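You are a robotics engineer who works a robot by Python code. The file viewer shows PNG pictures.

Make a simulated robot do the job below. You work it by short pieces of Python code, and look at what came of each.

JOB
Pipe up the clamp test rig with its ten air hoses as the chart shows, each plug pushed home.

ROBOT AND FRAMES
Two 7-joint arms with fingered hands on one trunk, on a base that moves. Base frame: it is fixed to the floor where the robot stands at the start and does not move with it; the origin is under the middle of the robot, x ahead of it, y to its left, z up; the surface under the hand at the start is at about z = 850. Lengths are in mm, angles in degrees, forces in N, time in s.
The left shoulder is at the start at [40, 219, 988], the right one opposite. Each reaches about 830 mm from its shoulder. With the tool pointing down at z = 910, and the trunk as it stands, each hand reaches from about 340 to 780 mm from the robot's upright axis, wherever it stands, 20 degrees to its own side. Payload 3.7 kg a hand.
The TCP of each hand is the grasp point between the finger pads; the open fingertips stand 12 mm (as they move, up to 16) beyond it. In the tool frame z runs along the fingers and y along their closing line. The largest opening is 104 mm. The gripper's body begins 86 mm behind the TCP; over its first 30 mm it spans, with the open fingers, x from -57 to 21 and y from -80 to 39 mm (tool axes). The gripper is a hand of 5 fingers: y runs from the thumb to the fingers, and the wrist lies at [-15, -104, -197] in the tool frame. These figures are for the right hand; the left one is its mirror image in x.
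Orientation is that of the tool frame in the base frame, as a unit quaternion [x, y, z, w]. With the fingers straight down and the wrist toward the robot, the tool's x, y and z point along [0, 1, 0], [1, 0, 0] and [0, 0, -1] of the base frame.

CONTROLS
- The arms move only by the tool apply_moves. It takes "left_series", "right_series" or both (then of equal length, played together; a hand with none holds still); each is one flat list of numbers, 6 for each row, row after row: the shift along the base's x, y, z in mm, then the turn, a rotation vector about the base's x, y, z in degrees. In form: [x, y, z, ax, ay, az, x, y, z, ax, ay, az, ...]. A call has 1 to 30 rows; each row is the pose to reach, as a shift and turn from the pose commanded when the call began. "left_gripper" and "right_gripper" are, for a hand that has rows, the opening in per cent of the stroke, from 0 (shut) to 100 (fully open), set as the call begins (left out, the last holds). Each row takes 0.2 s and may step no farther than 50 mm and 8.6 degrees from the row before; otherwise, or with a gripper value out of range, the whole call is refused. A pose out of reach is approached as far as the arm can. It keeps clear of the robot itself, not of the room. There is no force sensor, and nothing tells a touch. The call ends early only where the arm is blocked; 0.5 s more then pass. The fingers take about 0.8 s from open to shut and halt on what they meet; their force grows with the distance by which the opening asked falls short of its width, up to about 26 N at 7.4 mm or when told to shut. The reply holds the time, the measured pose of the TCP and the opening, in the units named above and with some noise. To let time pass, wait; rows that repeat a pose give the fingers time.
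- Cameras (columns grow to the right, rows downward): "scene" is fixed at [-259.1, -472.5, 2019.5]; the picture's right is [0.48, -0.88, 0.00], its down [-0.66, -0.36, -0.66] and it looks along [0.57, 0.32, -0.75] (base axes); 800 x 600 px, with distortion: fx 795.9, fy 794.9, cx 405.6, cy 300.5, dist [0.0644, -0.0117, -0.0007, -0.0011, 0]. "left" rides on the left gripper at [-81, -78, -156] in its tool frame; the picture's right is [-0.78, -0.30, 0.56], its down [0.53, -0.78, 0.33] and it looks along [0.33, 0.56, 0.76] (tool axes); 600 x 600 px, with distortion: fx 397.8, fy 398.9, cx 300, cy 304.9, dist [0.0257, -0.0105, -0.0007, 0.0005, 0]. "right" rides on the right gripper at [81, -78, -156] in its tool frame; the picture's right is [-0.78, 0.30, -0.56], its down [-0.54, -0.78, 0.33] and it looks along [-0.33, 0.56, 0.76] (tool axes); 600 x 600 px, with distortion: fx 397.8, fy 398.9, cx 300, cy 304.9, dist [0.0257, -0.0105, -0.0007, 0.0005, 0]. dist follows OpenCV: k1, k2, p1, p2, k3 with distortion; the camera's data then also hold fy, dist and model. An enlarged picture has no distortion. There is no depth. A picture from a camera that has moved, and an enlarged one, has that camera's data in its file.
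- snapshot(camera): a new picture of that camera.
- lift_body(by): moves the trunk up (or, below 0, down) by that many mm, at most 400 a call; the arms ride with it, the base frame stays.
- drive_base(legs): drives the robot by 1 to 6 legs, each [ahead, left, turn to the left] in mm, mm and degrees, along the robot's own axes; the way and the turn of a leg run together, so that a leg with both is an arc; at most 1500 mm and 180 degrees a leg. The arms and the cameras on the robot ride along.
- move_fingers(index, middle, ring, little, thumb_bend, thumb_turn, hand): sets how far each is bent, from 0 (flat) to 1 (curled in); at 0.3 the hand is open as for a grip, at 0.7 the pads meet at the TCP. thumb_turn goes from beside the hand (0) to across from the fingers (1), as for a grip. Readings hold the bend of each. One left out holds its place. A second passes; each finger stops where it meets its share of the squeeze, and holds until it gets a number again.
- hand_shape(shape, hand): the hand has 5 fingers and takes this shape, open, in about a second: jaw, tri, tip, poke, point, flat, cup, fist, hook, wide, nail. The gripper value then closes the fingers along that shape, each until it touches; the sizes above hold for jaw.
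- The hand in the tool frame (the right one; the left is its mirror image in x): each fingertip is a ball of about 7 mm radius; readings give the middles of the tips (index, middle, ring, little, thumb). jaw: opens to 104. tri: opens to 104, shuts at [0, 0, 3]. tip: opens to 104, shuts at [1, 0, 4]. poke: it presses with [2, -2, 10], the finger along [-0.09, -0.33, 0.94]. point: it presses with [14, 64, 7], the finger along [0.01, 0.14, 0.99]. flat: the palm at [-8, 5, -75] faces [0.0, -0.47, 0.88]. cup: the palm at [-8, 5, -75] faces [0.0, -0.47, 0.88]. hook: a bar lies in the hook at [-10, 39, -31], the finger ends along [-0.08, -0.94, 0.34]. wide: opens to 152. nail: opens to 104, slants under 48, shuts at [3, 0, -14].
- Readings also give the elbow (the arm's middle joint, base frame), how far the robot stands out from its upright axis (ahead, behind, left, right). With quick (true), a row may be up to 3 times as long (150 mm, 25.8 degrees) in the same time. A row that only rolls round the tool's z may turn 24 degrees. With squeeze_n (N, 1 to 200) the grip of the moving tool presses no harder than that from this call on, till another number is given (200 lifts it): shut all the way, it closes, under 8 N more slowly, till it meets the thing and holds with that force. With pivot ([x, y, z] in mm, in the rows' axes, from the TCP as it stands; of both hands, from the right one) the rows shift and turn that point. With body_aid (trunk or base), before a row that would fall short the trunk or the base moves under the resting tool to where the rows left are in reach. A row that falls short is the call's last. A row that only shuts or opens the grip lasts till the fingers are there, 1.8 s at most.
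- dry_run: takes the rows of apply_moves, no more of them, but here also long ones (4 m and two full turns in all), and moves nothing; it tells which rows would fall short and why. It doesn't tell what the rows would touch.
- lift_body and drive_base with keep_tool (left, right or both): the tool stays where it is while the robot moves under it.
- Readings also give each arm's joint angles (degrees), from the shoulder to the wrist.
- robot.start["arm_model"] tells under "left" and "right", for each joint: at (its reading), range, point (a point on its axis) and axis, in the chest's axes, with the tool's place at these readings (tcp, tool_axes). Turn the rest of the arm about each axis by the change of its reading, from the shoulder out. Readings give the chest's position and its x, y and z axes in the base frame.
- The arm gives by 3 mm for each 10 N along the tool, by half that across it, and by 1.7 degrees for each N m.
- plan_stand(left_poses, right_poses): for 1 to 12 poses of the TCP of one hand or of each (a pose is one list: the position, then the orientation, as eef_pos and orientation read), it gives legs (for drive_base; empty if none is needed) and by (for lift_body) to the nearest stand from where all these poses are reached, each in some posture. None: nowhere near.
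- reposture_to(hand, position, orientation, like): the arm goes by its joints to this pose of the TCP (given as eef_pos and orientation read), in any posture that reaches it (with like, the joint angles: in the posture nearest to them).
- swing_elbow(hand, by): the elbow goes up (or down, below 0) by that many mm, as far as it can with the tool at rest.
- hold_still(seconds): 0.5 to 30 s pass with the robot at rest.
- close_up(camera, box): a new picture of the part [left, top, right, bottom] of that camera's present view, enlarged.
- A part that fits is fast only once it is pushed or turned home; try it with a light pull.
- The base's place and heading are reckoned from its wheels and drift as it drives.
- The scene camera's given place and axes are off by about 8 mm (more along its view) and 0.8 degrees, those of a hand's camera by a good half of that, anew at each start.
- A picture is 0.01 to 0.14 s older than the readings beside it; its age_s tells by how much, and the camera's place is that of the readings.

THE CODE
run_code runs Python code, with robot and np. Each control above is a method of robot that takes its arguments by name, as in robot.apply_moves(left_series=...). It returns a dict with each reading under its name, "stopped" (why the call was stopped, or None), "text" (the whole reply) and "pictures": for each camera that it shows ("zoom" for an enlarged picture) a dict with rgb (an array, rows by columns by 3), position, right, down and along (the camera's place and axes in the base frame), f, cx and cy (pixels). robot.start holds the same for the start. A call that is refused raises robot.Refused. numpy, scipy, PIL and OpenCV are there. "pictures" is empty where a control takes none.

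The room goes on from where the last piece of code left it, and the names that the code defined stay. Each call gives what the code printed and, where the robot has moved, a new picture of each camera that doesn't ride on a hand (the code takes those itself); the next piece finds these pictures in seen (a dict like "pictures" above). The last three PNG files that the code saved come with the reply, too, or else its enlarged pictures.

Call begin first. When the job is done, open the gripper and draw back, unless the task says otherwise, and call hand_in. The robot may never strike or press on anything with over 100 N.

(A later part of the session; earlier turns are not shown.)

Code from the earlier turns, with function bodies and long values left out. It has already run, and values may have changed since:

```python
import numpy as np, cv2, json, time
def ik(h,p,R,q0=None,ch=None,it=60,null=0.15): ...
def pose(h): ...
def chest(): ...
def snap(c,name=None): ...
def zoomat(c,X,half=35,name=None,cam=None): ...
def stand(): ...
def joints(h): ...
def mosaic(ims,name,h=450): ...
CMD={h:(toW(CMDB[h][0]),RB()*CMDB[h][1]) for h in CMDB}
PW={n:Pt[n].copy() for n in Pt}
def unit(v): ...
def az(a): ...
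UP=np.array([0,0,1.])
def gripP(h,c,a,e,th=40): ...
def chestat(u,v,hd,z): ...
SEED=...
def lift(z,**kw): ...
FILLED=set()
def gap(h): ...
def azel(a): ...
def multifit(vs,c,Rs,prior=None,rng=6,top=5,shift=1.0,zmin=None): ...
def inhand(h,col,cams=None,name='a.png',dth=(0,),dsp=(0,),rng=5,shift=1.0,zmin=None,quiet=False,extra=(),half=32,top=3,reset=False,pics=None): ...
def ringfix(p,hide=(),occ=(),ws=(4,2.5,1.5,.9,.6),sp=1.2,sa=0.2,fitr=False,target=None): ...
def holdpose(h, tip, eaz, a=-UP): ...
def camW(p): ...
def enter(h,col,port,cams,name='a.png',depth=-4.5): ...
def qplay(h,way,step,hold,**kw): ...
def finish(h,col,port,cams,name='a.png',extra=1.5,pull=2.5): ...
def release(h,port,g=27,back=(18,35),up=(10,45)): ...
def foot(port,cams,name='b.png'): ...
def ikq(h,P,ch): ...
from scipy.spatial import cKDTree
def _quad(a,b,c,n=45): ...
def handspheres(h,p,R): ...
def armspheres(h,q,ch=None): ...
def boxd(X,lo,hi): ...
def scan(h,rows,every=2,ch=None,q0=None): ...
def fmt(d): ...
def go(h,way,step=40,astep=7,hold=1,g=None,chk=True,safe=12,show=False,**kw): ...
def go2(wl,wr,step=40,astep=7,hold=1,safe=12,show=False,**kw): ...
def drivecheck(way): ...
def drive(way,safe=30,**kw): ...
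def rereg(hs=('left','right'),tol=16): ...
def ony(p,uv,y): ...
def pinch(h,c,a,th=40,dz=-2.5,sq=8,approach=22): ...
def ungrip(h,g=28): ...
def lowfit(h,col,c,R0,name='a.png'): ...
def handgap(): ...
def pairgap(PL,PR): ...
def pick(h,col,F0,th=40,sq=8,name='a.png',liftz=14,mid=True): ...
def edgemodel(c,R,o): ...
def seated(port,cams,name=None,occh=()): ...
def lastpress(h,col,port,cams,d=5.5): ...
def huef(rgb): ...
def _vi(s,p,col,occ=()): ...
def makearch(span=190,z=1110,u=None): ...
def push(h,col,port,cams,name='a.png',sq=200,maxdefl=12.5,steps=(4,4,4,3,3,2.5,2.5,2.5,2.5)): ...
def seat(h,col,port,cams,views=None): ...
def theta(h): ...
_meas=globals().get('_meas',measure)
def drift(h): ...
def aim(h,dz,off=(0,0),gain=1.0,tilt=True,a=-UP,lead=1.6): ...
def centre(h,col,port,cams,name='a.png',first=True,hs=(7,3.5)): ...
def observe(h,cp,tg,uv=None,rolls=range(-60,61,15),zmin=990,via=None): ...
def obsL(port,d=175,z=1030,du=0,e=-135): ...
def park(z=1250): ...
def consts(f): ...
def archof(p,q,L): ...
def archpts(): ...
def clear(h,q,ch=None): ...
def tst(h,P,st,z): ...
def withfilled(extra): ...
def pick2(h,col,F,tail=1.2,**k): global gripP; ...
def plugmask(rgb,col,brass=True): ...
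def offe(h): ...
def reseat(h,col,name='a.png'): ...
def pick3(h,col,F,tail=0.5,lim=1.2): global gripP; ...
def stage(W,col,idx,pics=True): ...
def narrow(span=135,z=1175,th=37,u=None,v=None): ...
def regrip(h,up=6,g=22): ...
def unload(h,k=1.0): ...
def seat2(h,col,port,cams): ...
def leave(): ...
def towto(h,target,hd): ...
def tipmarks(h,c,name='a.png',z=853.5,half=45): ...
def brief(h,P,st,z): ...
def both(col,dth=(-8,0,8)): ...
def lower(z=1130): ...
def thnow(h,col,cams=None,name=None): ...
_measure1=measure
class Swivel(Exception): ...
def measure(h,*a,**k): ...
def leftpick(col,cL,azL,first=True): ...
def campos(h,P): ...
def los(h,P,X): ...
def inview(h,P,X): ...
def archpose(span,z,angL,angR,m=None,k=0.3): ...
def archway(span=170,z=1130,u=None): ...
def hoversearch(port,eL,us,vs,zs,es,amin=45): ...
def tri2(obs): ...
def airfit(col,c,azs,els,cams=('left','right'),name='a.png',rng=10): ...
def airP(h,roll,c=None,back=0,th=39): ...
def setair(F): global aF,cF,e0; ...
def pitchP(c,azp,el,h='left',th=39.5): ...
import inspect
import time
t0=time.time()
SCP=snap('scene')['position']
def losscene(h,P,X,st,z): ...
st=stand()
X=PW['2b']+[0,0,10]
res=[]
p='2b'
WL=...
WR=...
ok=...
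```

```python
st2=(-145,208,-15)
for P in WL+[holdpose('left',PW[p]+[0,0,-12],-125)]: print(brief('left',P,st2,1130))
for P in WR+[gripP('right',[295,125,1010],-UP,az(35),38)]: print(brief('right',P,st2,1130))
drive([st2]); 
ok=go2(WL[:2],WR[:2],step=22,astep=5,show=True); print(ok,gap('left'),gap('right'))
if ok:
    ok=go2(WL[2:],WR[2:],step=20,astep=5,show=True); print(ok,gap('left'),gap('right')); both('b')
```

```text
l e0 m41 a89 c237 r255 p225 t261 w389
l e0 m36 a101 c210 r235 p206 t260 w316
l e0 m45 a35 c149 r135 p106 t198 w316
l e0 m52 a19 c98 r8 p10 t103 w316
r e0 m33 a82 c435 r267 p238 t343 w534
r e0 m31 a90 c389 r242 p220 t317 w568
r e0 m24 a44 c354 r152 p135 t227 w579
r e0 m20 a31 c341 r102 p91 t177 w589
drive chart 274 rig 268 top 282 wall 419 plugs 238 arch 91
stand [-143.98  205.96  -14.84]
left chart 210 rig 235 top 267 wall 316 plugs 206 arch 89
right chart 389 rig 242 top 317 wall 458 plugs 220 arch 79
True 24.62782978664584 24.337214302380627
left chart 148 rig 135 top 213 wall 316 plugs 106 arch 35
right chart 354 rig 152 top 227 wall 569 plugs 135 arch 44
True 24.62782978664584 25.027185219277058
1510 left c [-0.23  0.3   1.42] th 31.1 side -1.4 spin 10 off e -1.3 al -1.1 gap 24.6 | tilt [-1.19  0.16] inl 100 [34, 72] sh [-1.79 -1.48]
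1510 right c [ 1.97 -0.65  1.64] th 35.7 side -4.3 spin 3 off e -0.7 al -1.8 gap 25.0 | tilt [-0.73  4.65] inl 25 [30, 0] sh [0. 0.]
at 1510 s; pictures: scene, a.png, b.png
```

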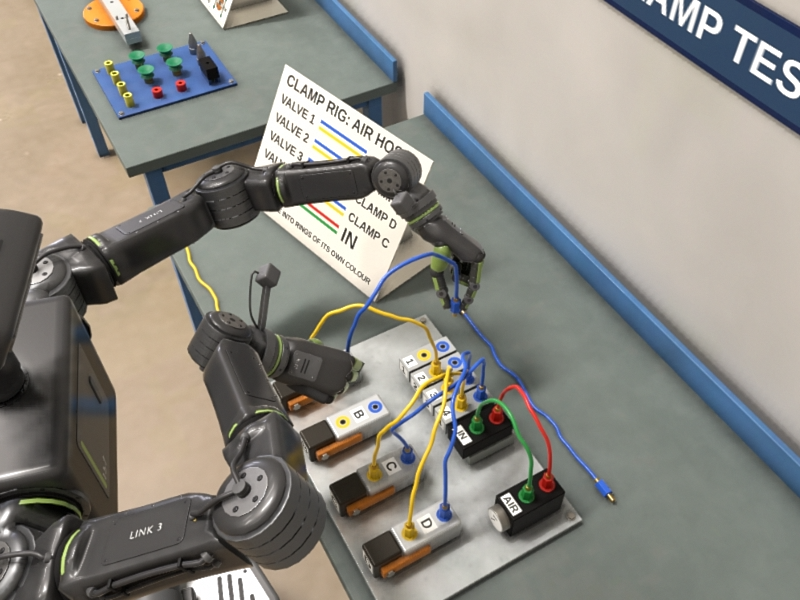

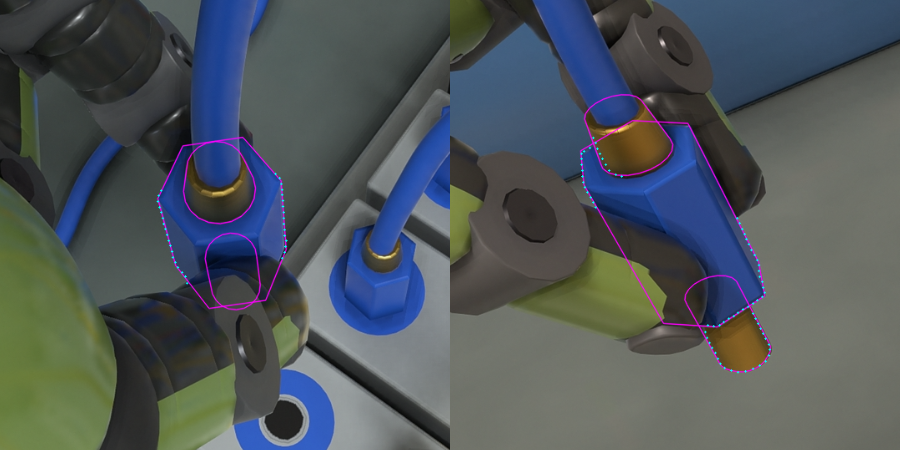

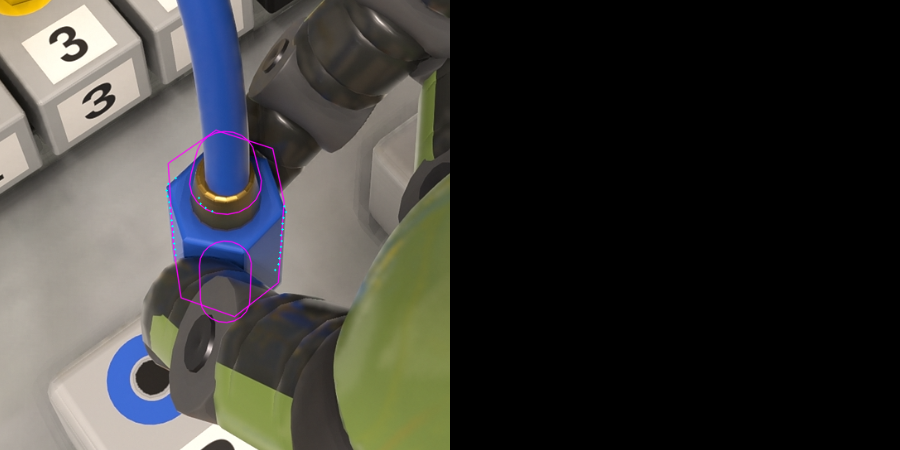

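```python
rereg()
ok=go2([holdpose('left',PW[p]+[0,3,35],-125)],[gripP('right',[295,128,1010],-UP,az(35),38)],step=15,astep=5,show=True); print(ok,gap('left'),gap('right'))
mosaic([zoomat(k,PW[p]+[0,0,30],60)['rgb'] for k in ('left','right','scene')],'c.png',480)
```

```text
reg [['1y', '1b'], ['Ab', 'By', '1y', '1b']] [-0.08  0.6   0.75] res 0.82
left chart 116 rig 53 top 149 wall 315 plugs 27 arch 17
right chart 339 rig 102 top 177 wall 580 plugs 92 arch 34
True 24.62782978664584 25.027185219277058
at 1512 s; pictures: scene, c.png
```

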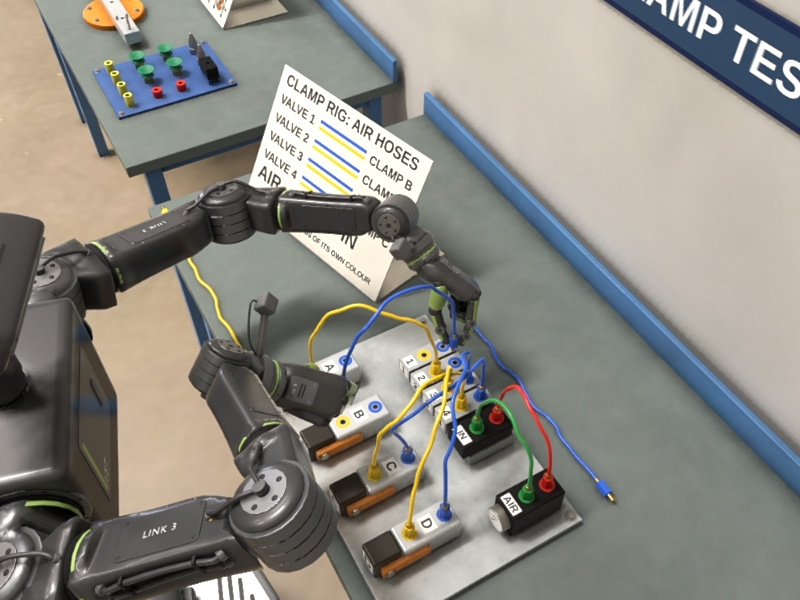

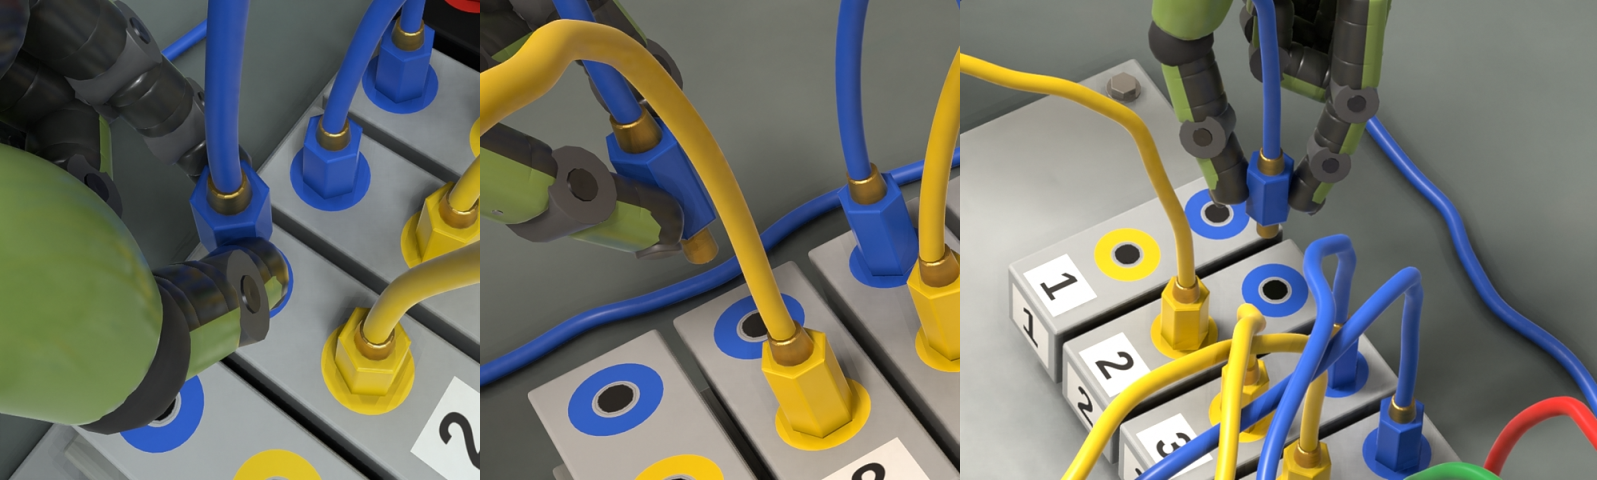

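```python
for cams in (['left','scene'],['left','right','scene']):
    try: M=measure('left','b',p,cams,dth=(-8,-4,0,4,8),dsp=(-10,0,10),top=3,rng=6,name='a.png' if len(cams)==2 else 'b.png')
    except Exception as e:
        import traceback; traceback.print_exc()
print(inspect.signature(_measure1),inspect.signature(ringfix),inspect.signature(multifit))
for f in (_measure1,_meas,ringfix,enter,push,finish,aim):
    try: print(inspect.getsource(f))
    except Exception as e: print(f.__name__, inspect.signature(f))
```

```text
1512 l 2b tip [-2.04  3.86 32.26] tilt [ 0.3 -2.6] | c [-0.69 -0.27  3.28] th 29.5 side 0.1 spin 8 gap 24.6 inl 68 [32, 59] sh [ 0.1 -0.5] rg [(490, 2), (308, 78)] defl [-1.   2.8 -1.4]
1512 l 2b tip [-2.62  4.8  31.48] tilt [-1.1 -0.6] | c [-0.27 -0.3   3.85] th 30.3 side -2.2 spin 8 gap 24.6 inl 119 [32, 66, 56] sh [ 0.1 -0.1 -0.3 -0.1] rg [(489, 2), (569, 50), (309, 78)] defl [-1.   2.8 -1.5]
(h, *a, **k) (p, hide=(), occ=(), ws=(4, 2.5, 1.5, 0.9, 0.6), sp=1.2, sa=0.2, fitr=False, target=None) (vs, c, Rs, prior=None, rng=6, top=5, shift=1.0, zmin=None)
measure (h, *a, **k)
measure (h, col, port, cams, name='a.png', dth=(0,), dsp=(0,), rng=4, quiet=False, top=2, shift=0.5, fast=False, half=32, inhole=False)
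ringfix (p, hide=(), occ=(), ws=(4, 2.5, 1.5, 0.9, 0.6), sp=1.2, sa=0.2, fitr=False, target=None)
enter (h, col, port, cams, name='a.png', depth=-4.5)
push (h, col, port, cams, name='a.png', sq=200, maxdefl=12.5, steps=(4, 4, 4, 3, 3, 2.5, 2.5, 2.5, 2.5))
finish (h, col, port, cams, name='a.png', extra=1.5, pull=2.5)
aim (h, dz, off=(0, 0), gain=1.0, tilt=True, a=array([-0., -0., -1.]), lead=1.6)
at 1512 s; pictures: a.png, b.png
```

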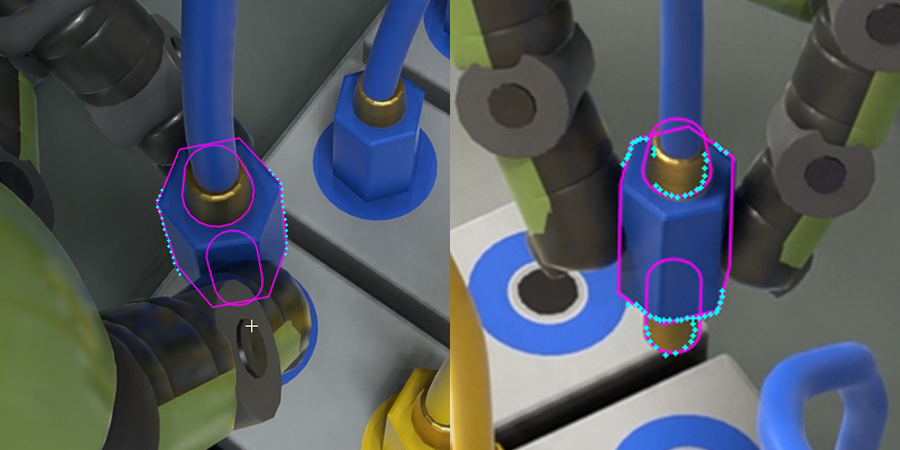

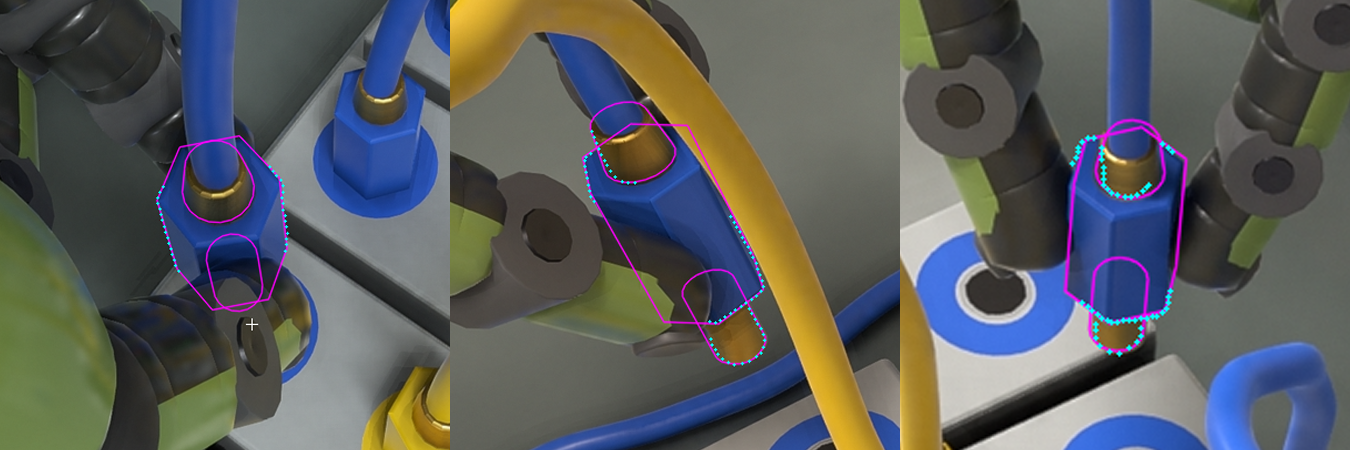

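```python
cams=['left','right','scene']
r=centre('left','b',p,cams,first=False,hs=(12,5,3.0)); print(r)
```

```text
1513 l 2b tip [ 0.18 -1.45 13.28] tilt [ 0.1 -0.4] | c [-0.38 -0.36  3.74] th 29.8 side -2.0 spin 9 gap 24.6 inl 87 [34, 30, 55] sh [ 0.  -0.1 -0.2 -0.1] rg [(458, 6), (571, 45), (278, 58)] defl [-0.8  1.6 -0.3]
1514 l 2b tip [-1.09 -2.    4.85] tilt [-0.8 -1.1] | c [-0.36 -0.25  3.9 ] th 28.4 side -1.8 spin 7 gap 24.6 inl 64 [31, 29, 43] sh [-0.2 -0.1  0.1 -0.1] rg [(406, 0), (554, 37), (252, 43)] defl [-1.5  0.1 -0.3]
1515 l 2b tip [ 0.33 -0.22  3.02] tilt [ 0.2 -0.3] | c [-0.38 -0.13  4.06] th 27.6 side -1.6 spin 7 gap 24.6 inl 69 [29, 37, 44] sh [-0.2  0.   0.1 -0.2] rg [(423, 3), (535, 32), (241, 34)] defl [-1.3  0.2 -0.2]
True
at 1515 s; pictures: scene, a.png
```

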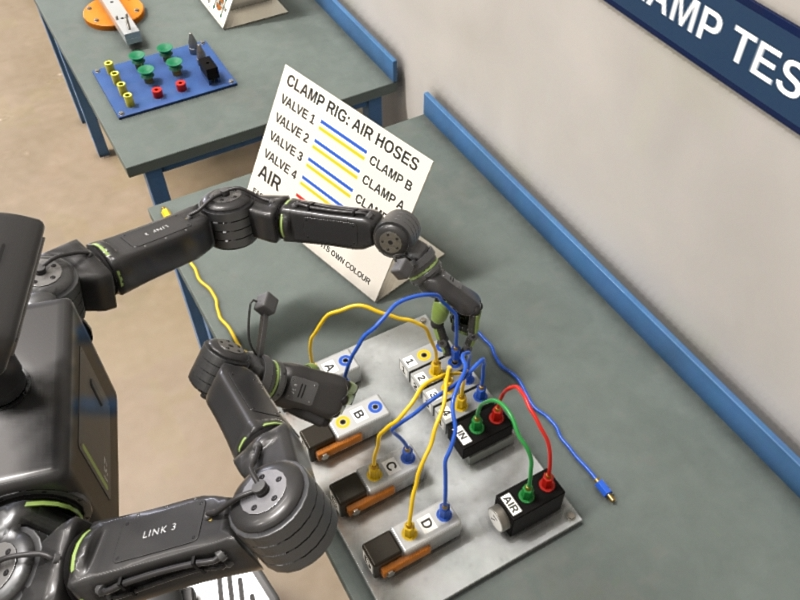

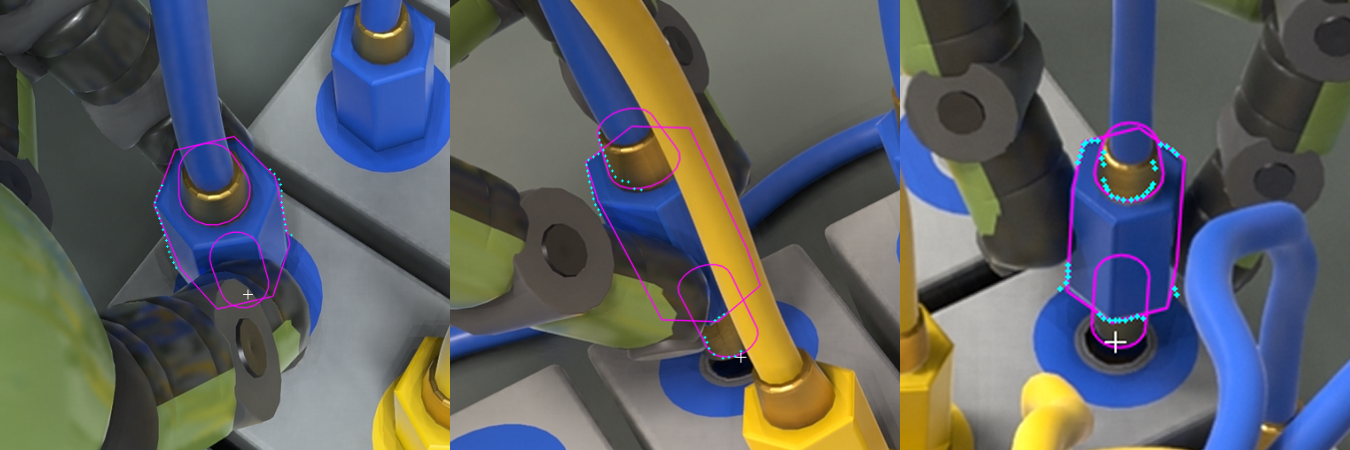

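```python
GUARD=[17,60]
r=seat2('left','b',p,cams); print(r,gap('left'),gap('right'))
```

```text
1516 l 2b tip [-0.99 -0.63 -2.04] tilt [-3.6 -4.1] | c [-0.77 -0.37  3.83] th 22.4 side -2.6 spin 4 gap 24.6 inl 65 [25, 29, 46] sh [-0.1  0.   0.2 -0.1] rg [(442, 8), (556, 20), (234, 30)] defl [-0.6  0.8  1.8]
entered True
1518 l 2b tip [-0.13 -0.11 -3.71] tilt [-3.3 -3.4] | c [-0.21  0.76  3.26] th 23.2 side -2.9 spin 7 gap 21.8 inl 54 [21, 27, 38] sh [-0.   0.1  0.1 -0.2] rg [(453, 9), (558, 20), (232, 22)] defl [-1.   1.1  3.9]
1519 l 2b tip [-0.17 -0.11 -6.6 ] tilt [-2.1 -1.4] | c [-0.38  0.97  3.05] th 25.5 side -3.1 spin 5 gap 21.8 inl 50 [18, 27, 26] sh [-0.  -0.2  0.   0.1] rg [(438, 6), (551, 12), (221, 18)] defl [0.  1.5 4.7]
1520 l 2b tip [ 0.01 -0.08 -7.68] tilt [ 0.2 -0.8] | c [-0.78  0.69  2.73] th 27.4 side -1.8 spin 8 gap 21.9 inl 44 [17, 20, 25] sh [-0.3  0.1  0.3  0.1] rg [(423, 0), (539, 7), (215, 11)] defl [0.9 1.7 7.2]
1521 l 2b tip [  0.1    0.03 -10.9 ] tilt [0.7 0.2] | c [-0.77  0.66  2.75] th 28.5 side -1.9 spin 7 gap 21.9 inl 33 [13, 18, 23] sh [-0.2 -0.1  0.2  0.1] rg [(404, 2), (538, 6), (207, 6)] defl [1.3 1.7 7. ]
pushed True
1521 l 2b tip [  0.17   0.02 -11.31] tilt [1.1 0.1] | c [-0.8   0.67  2.62] th 28.6 side -1.5 spin 7 gap 21.9 inl 34 [13, 17, 21] sh [-0.2 -0.1  0.1  0.1] rg [(420, 3), (525, 7), (205, 5)] defl [1.2 1.6 7.5]
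1523 l 2b tip [ -0.14  -0.32 -10.98] tilt [-0.9 -2.1] | c [-0.34  0.71  3.31] th 25.5 side -1.5 spin 5 gap 22.1 inl 36 [13, 22, 20] sh [-0.1  0.1 -0.1 -0.2] rg [(428, 10), (541, 9), (219, 16)] defl [-0.9  0.8 -1.8]
   depth pressed -11.31 pulled -10.98
holds False
False 22.085968396246518 24.36288160296314
at 1523 s; pictures: scene, a.png, b.png
```

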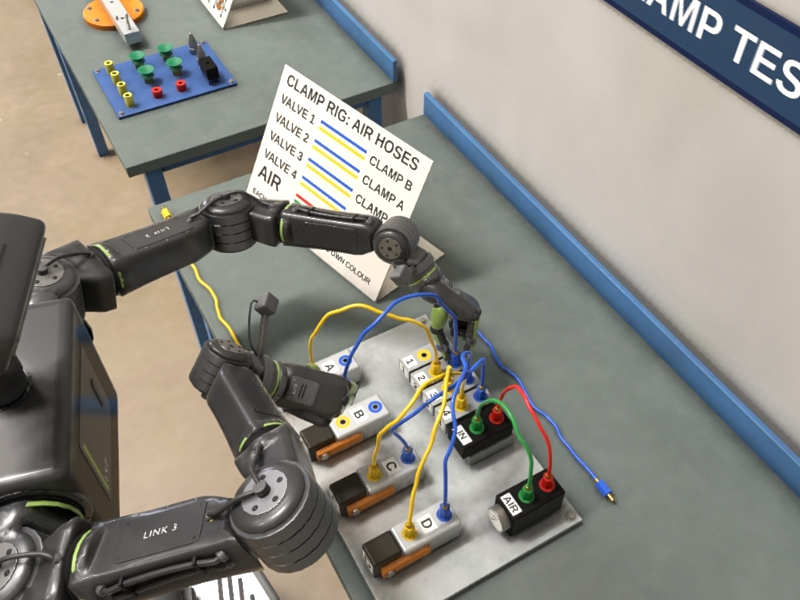

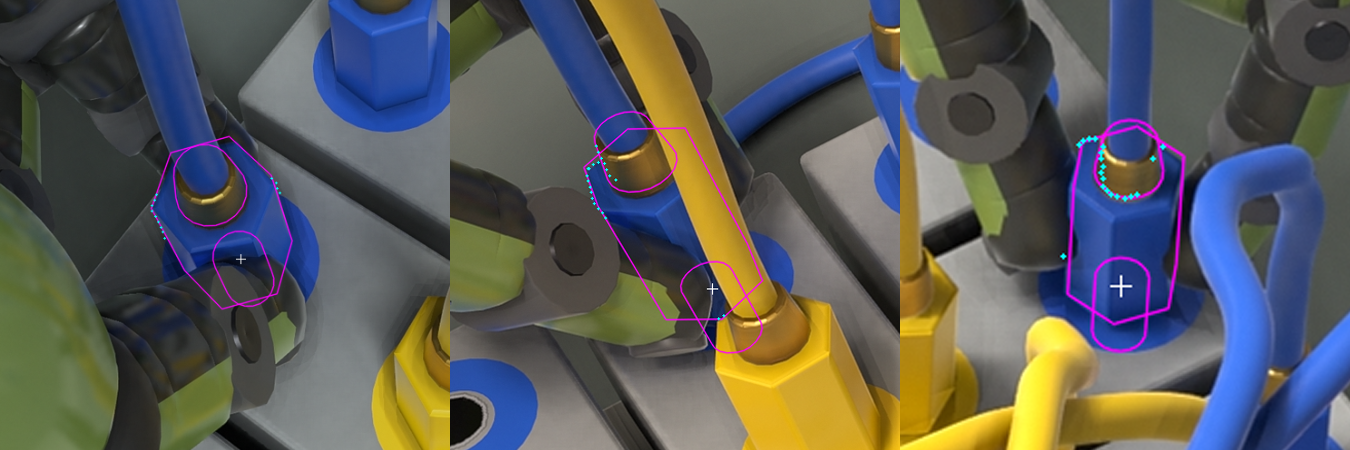

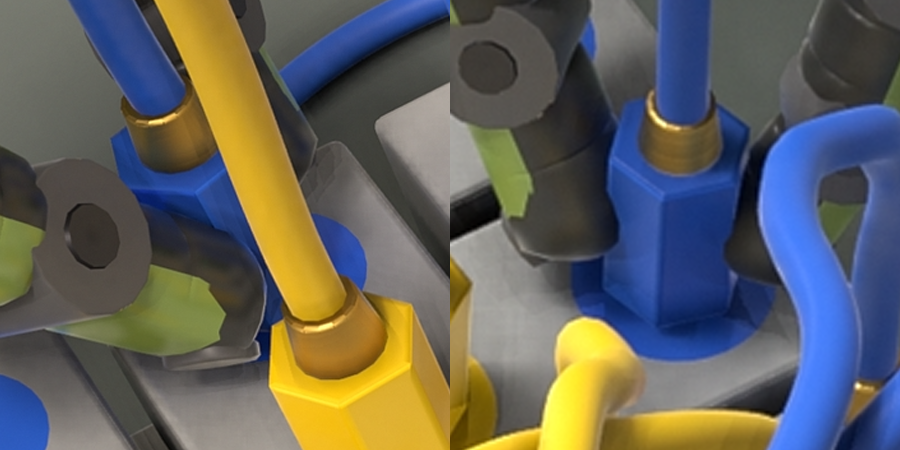

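```python
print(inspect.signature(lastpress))
r=push('left','b',p,cams,maxdefl=11.5,steps=(4,4,2)); print(r)
lastpress('left','b',p,cams,d=8.5) if False else None
print(pose('left')[0]-CMD['left'][0])
foot(p,['right','scene'])
```

```text
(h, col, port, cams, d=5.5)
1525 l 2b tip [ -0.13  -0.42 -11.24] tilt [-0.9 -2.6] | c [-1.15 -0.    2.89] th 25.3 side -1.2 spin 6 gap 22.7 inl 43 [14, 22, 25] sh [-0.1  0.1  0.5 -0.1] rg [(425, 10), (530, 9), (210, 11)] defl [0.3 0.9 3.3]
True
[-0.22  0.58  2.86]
at 1525 s; pictures: scene, a.png, b.png
```

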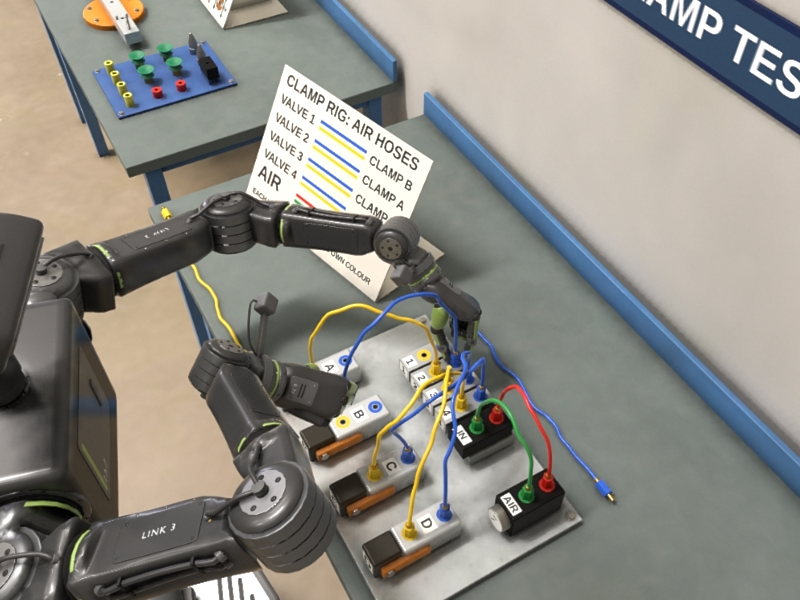

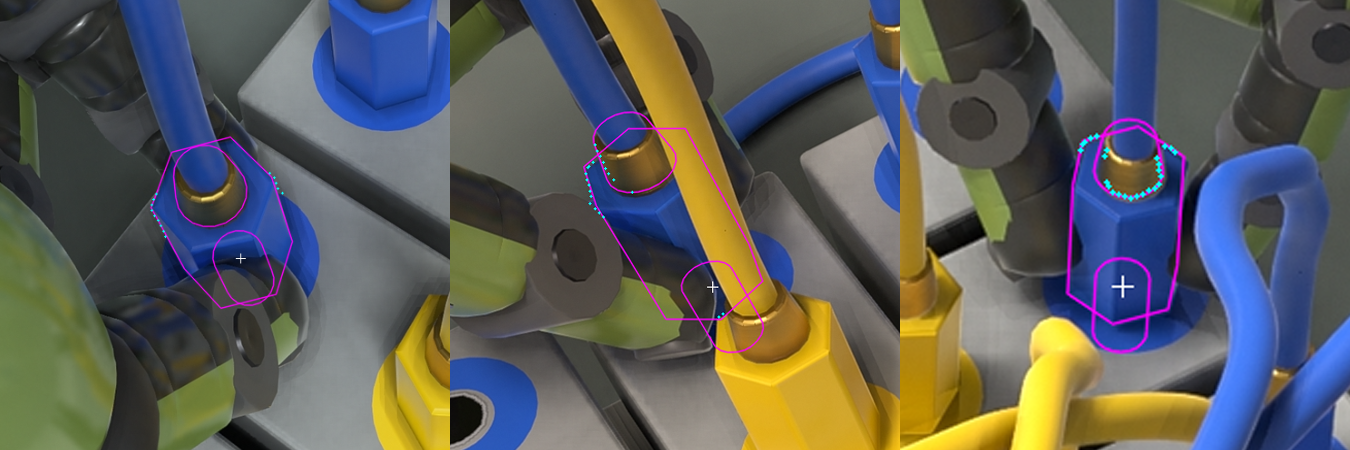

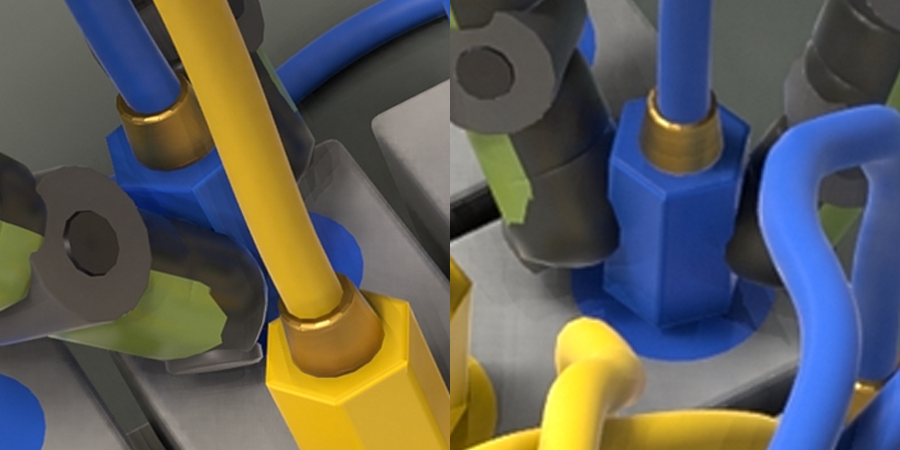

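```python
lastpress('left','b',p,cams,d=9)
release('left',p,g=24,back=(18,40),up=(10,50))
_=seated(p,['left','right','scene'],'a.png',occh=['left','right'])
print(gap('right'),FILLED)
```

```text
1527 l 2b tip [  0.11  -0.09 -12.16] tilt [ 0.7 -0.6] | c [-1.28  0.37  2.1 ] th 28.0 side -1.7 spin 5 gap 22.7 inl 40 [13, 16, 25] sh [-0.2 -0.   0.2  0.1] rg [(413, 4), (536, 7), (206, 7)] defl [ 1.9  1.2 10.6]
2b gap under body -0.26 mm tilt [ 0.4 -0.5] score 0.66 ['left', 'right', 'scene']
24.36288160296314 {'2y', '4b', 'Dy', '4y', 'Ay', 'Ig', 'Sg', '2b', 'Ir', 'Cy', 'Db', '3y', 'Sr', '3b', 'Cb'}
at 1532 s; pictures: scene, a.png
```

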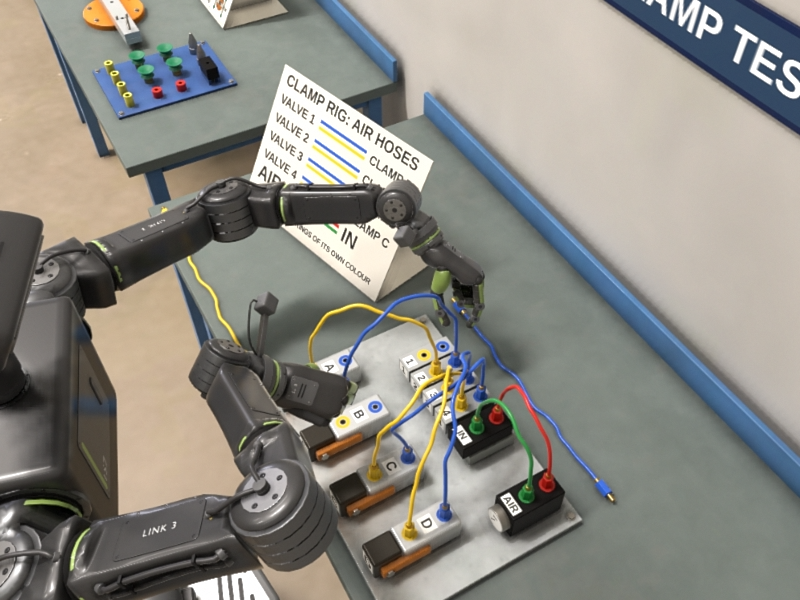

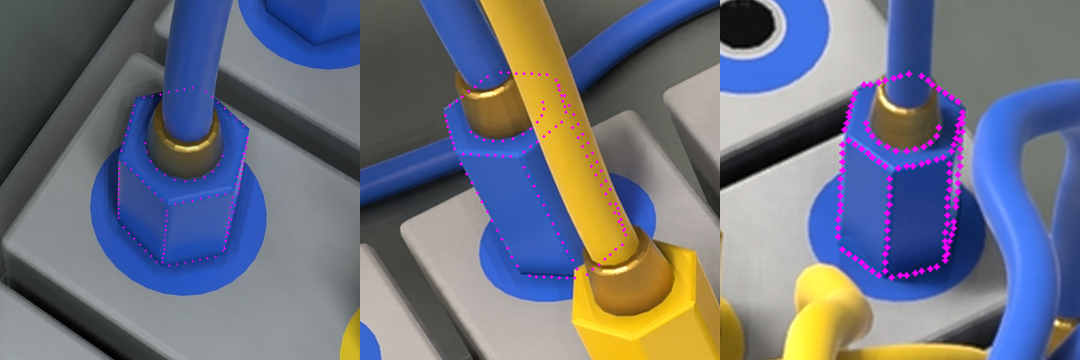

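```python
c0=pose('left')[0]; print(np.round(c0))
ok=go('left',[(c0+[5,20,90],None),gripP('left',[480,260,1200],-UP,az(-115),35),gripP('left',[330,330,1260],-UP,az(-90),35)],show=True); print(ok)
res=[]
for e in (-60,-70,-80):
  Ps=[gripP('right',PW['Ab']+[0,0,15],-UP,az(e),th) for th in (32,48)]+[gripP('right',PW['Ab']+[0,0,220],-UP,az(e+10),38)]
  for u in (-300,-240,-180):
    for v in (540,600,660,720):
      for hd in (0,15,30):
        for z in (1080,1150,1220):
          ch=chestat(u,v,hd,z); o=[ik('right',*P,q0=SEED['right'][0],ch=ch) for P in Ps]
          if max(x[1] for x in o)<1: res.append((round(min(x[2] for x in o)),e,u,v,hd,z,np.round(o[0][0]).astype(int).tolist()))
res.sort(reverse=True)
for e in (-60,-70,-80):
    for r_ in [x for x in res if x[1]==e][:6]: print(r_)
```

```text
[530. 171. 978.]
left chart 103 rig 83 top 184 wall 290 plugs 66 arch 60
True
(8, -60, -240, 720, 0, 1220, [81, 23, -110, 30, -113, 98, -10])
(6, -60, -300, 720, 15, 1220, [78, 35, -106, 20, -114, 95, -16])
(5, -60, -240, 720, 0, 1150, [91, 28, -114, 40, -110, 104, -9])
(5, -60, -240, 660, 0, 1220, [83, 20, -112, 36, -109, 102, -2])
(4, -60, -180, 720, 0, 1220, [87, 38, -116, 62, -109, 102, 7])
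(4, -60, -180, 660, 0, 1220, [89, 33, -119, 66, -104, 104, 14])
(2, -70, -180, 720, 0, 1220, [86, 33, -115, 50, -104, 104, 8])
(0, -70, -180, 720, 0, 1150, [96, 36, -120, 57, -99, 109, 7])
(0, -70, -180, 720, 0, 1080, [106, 36, -125, 59, -96, 113, 4])
(0, -70, -180, 660, 0, 1220, [87, 29, -118, 54, -98, 106, 16])
(0, -70, -180, 660, 0, 1150, [98, 30, -123, 60, -92, 110, 15])
(0, -70, -180, 660, 0, 1080, [107, 31, -125, 62, -89, 115, 12])
(0, -80, -180, 720, 0, 1220, [82, 27, -112, 34, -102, 107, 7])
(0, -80, -180, 720, 0, 1150, [93, 30, -119, 43, -96, 112, 8])
(0, -80, -180, 660, 0, 1220, [85, 24, -116, 41, -95, 110, 16])
(0, -80, -180, 660, 0, 1150, [94, 27, -118, 48, -91, 115, 17])
(0, -80, -180, 600, 0, 1220, [86, 18, -118, 43, -89, 111, 23])
(0, -80, -180, 540, 0, 1220, [83, 13, -112, 41, -90, 115, 27])
at 1536 s; pictures: scene
```

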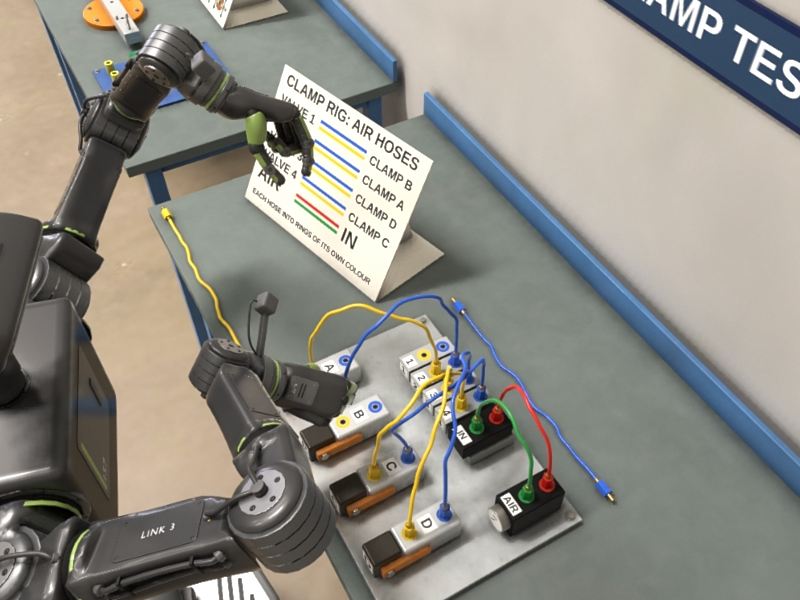

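```python
for e in (-30,-40,-50,-55,-60,-70):
  s=''
  for th in (28,36,44,52):
    P=gripP('right',PW['Ab']+[0,0,15],-UP,az(e),th); ch=chestat(-220,700,0,1200); q=ik('right',*P,q0=SEED['right'][0],ch=ch)[0]; d=clear('right',q,ch)
    s+=' | th%d a%.0f p%.0f r%.0f'%(th,d['arch'],d['plugs'],d['rig'])
  print(e,s)
res=[]
for e in (-50,-60):
  Ps=[gripP('right',PW['Ab']+[0,0,15],-UP,az(e),th) for th in (30,48)]+[gripP('right',PW['Ab']+[-10,10,220],-UP,az(e+25),38)]
  for u in (-290,-250,-210):
    for v in (600,680,760,840):
      for hd in (-30,-15,0,12):
        for z in (1150,1220):
          ch=chestat(u,v,hd,z); o=[ik('right',*P,q0=SEED['right'][0],ch=ch) for P in Ps]
          if max(x[1] for x in o)<1: res.append((round(min(x[2] for x in o)),[round(x[2]) for x in o],e,u,v,hd,z,np.round(o[0][0]).astype(int).tolist()))
res.sort(reverse=True)
for e in (-50,-60):
    for r_ in [x for x in res if x[2]==e][:8]: print(r_)
print(robot.start['arm_model']['right']['range'], joints('right'))
```

```text
-30  | th28 a-6 p-4 r11 | th36 a-10 p-6 r10 | th44 a-10 p-8 r9 | th52 a-8 p-8 r-0
-40  | th28 a-12 p-1 r11 | th36 a-12 p-2 r10 | th44 a-9 p-2 r10 | th52 a-14 p-2 r2
-50  | th28 a-5 p6 r11 | th36 a-5 p6 r10 | th44 a-6 p6 r10 | th52 a-5 p5 r4
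-55  | th28 a-1 p10 r11 | th36 a-4 p10 r10 | th44 a-2 p8 r10 | th52 a0 p6 r5
-60  | th28 a0 p12 r11 | th36 a-1 p10 r10 | th44 a2 p8 r10 | th52 a5 p6 r7
-70  | th28 a4 p12 r11 | th36 a6 p10 r10 | th44 a11 p9 r10 | th52 a14 p8 r9
(21, [28, 28, 21], -50, -210, 840, 0, 1220, [82, 42, -108, 43, -121, 87, -21])
(20, [20, 21, 21], -50, -210, 760, -15, 1150, [89, 12, -111, 31, -116, 95, -25])
(19, [29, 30, 19], -50, -250, 840, 12, 1220, [79, 55, -104, 42, -121, 86, -23])
(19, [19, 27, 22], -50, -250, 840, 0, 1150, [86, 31, -107, 21, -119, 87, -36])
(19, [19, 19, 19], -50, -210, 680, -15, 1220, [82, 5, -111, 32, -115, 96, -14])
(18, [24, 24, 18], -50, -250, 760, 0, 1220, [82, 30, -109, 35, -117, 91, -19])
(17, [22, 22, 17], -50, -210, 840, 0, 1150, [91, 46, -110, 50, -120, 93, -24])
(17, [17, 28, 20], -50, -290, 840, 12, 1150, [85, 44, -106, 19, -119, 86, -37])
(16, [18, 25, 16], -60, -210, 840, 0, 1220, [79, 31, -106, 20, -117, 89, -25])
(14, [16, 27, 14], -60, -250, 840, 12, 1220, [77, 43, -104, 18, -116, 87, -27])
(13, [19, 19, 13], -60, -210, 840, 0, 1150, [89, 38, -110, 33, -116, 96, -23])
(11, [16, 16, 11], -60, -250, 760, 0, 1150, [86, 22, -108, 18, -115, 99, -25])
(10, [17, 17, 10], -60, -210, 760, 0, 1220, [83, 34, -111, 43, -113, 98, -8])
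(10, [16, 15, 10], -60, -250, 680, 0, 1220, [80, 16, -109, 22, -112, 99, -12])
(9, [22, 22, 9], -60, -210, 840, 12, 1220, [80, 59, -105, 48, -118, 93, -14])
(9, [20, 19, 9], -60, -250, 840, 12, 1150, [88, 51, -108, 32, -118, 95, -25])
[[-66.0, 170.0], [-23.0, 147.0], [-147.0, 147.0], [2.0, 144.0], [-164.0, 164.0], [-115.0, 115.0], [-172.0, 172.0]] [ 113.4   14.2 -103.5  124.1 -123.3   89.9  -14. ]
at 1536 s; pictures: none, as the robot has not moved
```

```python
P1=gripP('right',[280,150,1030],-UP,az(12),38); P2=gripP('right',[280,155,1035],-UP,az(-5),38)
print(brief('right',P1,stand(),1220))
for st in ((-200,350,-10),(-230,500,-5),(-250,630,0),(-250,760,0)): print(st,brief('right',P1,st,1220),'|',brief('right',P2,st,1220))
lift(1215,keep_tool='right'); print(pose('right')[0]-CMD['right'][0],pose('left')[0]-CMD['left'][0],gap('right'))
ok=go('right',[P1],step=15,astep=5,show=True); print(ok,gap('right'))
inhand('right','b',['right'],dth=(-8,0,8),dsp=(-20,-10,0,10),shift=2,name='b.png')
```

```text
r e0 m12 a61 c336 r122 p113 t197 w611
(-200, 350, -10) r e0 m22 a61 c336 r122 p113 t197 w611 | r e0 m20 a48 c331 r127 p114 t202 w613
(-230, 500, -5) r e0 m19 a61 c336 r122 p113 t197 w611 | r e0 m17 a48 c331 r127 p114 t202 w613
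(-250, 630, 0) r e0 m20 a61 c336 r122 p113 t197 w611 | r e0 m20 a48 c331 r127 p114 t202 w613
(-250, 760, 0) r e0 m30 a61 c336 r122 p113 t197 w611 | r e0 m22 a48 c331 r127 p114 t202 w613
[-0.51  0.19 -1.24] [ 0.11 -0.11 -0.12] 26.209540247780005
right chart 336 rig 105 top 180 wall 593 plugs 100 arch 44
True 25.63981279182826
1540 right c [ 0.17 -0.5   1.19] th 41.9 side -2.3 spin -7 off e -0.9 al -1.4 gap 25.6 | tilt [-4.61  1.59] inl 38 [46] sh []
at 1539 s; pictures: scene, b.png
```

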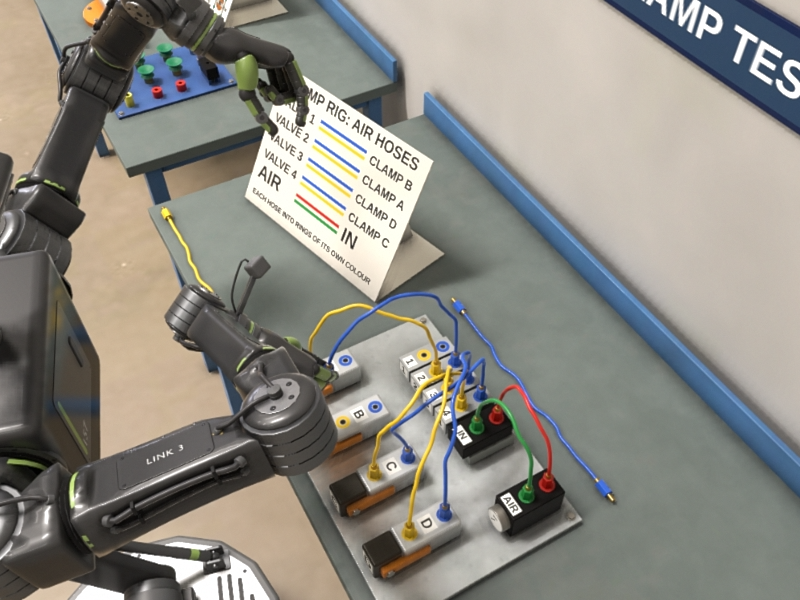

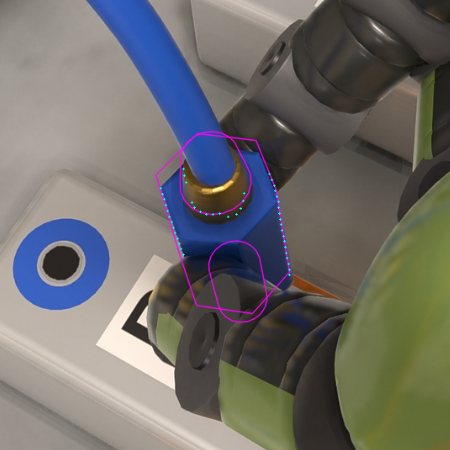

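```python
p0=pose('right')[0].copy()
r=drive([(-230,480,-5)],safe=-1000,keep_tool='right'); print(stand(),np.round(pose('right')[0]-p0,1),gap('right'),joints('right'))
inhand('right','b',['right'],dth=(-8,0,8),dsp=(-20,-10,0,10),shift=2,name='b.png')
```

```text
drive chart 293 rig 123 top 198 wall 520 plugs 96 arch 32
stand [-230.05  478.66   -5.32]
[-230.05  478.66   -5.32] [ 0.2 -4.5 -0.8] 26.066645353784978 [ 107.8   53.9 -119.4  120.7 -139.2   84.1  -18.7]
1547 right c [ 0.16 -1.76  4.01] th 45.7 side -6.5 spin -7 off e -0.4 al 0.8 gap 26.1 | tilt [-8.65  5.17] inl 36 [40] sh []
at 1547 s; pictures: scene, b.png
```

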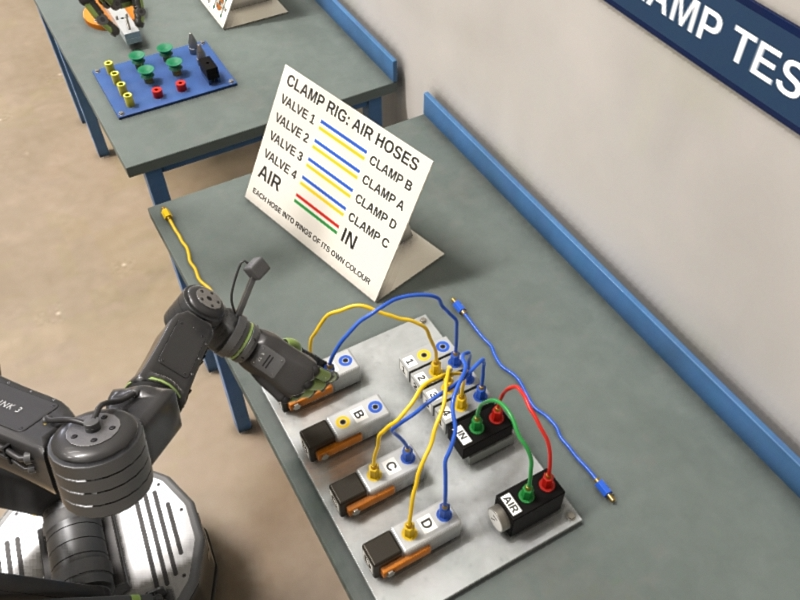

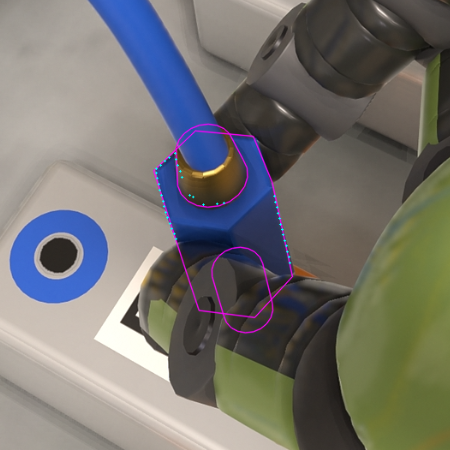

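```python
P=gripP('right',[305,148,1020],-UP,az(8),28); print(brief('right',P,stand(),1215),brief('right',P,(-250,760,0),1215))
ok=go('right',[P],step=15,astep=5,show=True); p0=pose('right')[0].copy()
if ok:
    r=drive([(-250,760,0)],safe=-1000,keep_tool='right'); print(stand(),np.round(pose('right')[0]-p0,1),np.round(pose('right')[0]-CMD['right'][0],1),gap('right'),joints('right'))
    rereg(hs=('right',))
    inhand('right','b',['right','scene'],dth=(-8,0,8),dsp=(-10,0,10),shift=2,name='b.png')
```

```text
r e0 m24 a43 c316 r113 p106 t200 w586 r e0 m33 a43 c316 r113 p106 t200 w586
right chart 316 rig 113 top 197 wall 586 plugs 106 arch 43
drive chart 198 rig 116 top 202 wall 577 plugs 85 arch -7
stand [-245.04  757.64   -0.12]
[-245.04  757.64   -0.12] [ 0.3 -3.7 -0.5] [-0.3 -0.3 -1.2] 24.62295676802443 [ 111.2   74.2 -122.2   79.1 -124.3   56.2  -69.5]
too few rings [{'Bb': array([234.61, 398.07])}]
1556 right c [ 1.24 -0.31  1.68] th 41.6 side -1.7 spin -5 off e -1.2 al -2.5 gap 24.6 | tilt [-13.7   -0.01] inl 40 [43, 8] sh [3.02 0.89]
at 1557 s; pictures: scene, b.png
```

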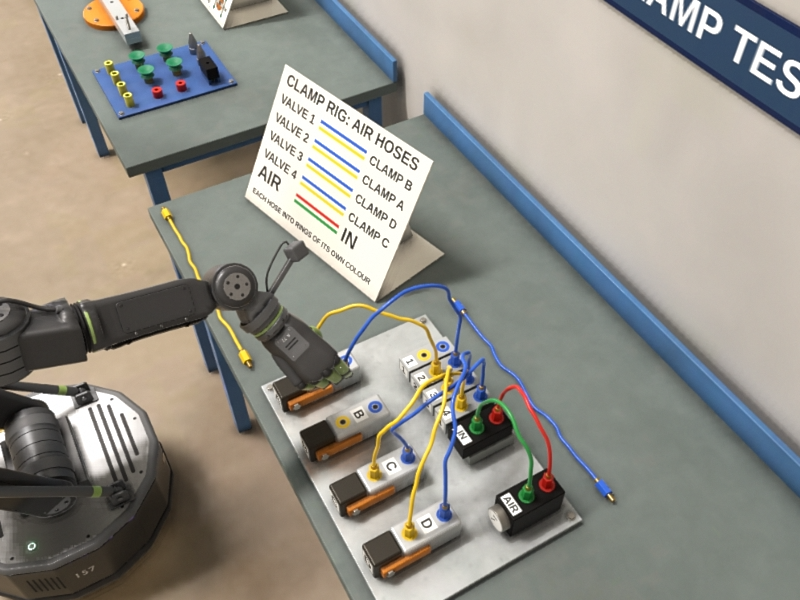

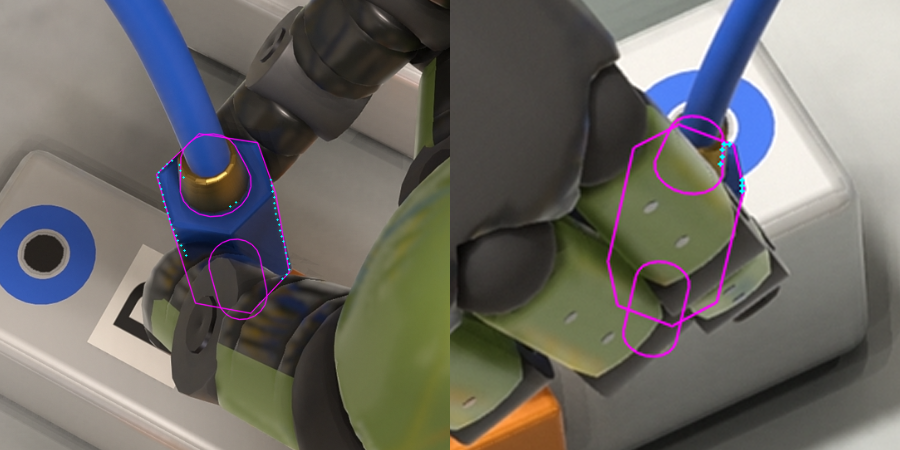

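```python
Wy=[gripP('right',c,-UP,az(e),t) for c,e,t in (([302,158,1090],-3,24),([308,200,1138],-16,20),([330,275,1132],-32,20),([350,278,1070],-46,26),([352,262,1000],-53,36))]
for P in Wy: print(brief('right',P,stand(),chest()[0][2]))
ok=go('right',Wy[:4],step=22,astep=6,show=True); print(ok,gap('right'),joints('right'))
rereg(hs=('right',))
inhand('right','b',['right','scene'],dth=(-8,0,8,16),dsp=(-10,0,10),shift=2,name='b.png')
```

```text
r e0 m32 a45 c339 r183 p163 t274 w563
r e0 m17 a62 c330 r231 p202 t327 w526
r e0 m10 a69 c273 r225 p196 t321 w484
r e0 m11 a36 c224 r163 p139 t252 w464
r e0 m15 a16 c185 r92 p72 t169 w475
right chart 224 rig 131 top 219 wall 464 plugs 121 arch 36
True 24.62295676802443 [ 103.5   33.4 -116.1   49.7 -108.9  104.1  -25.7]
reg [['Ab', 'By', 'Bb', '1y']] [-0.   -0.3   9.33] res 0.33
1560 right c [0.69 0.89 4.97] th 46.6 side -1.1 spin -5 off e 0.6 al 0.2 gap 24.6 | tilt [-13.23  15.05] inl 79 [41, 62] sh [-0.3  -2.67]
at 1560 s; pictures: scene, b.png
```

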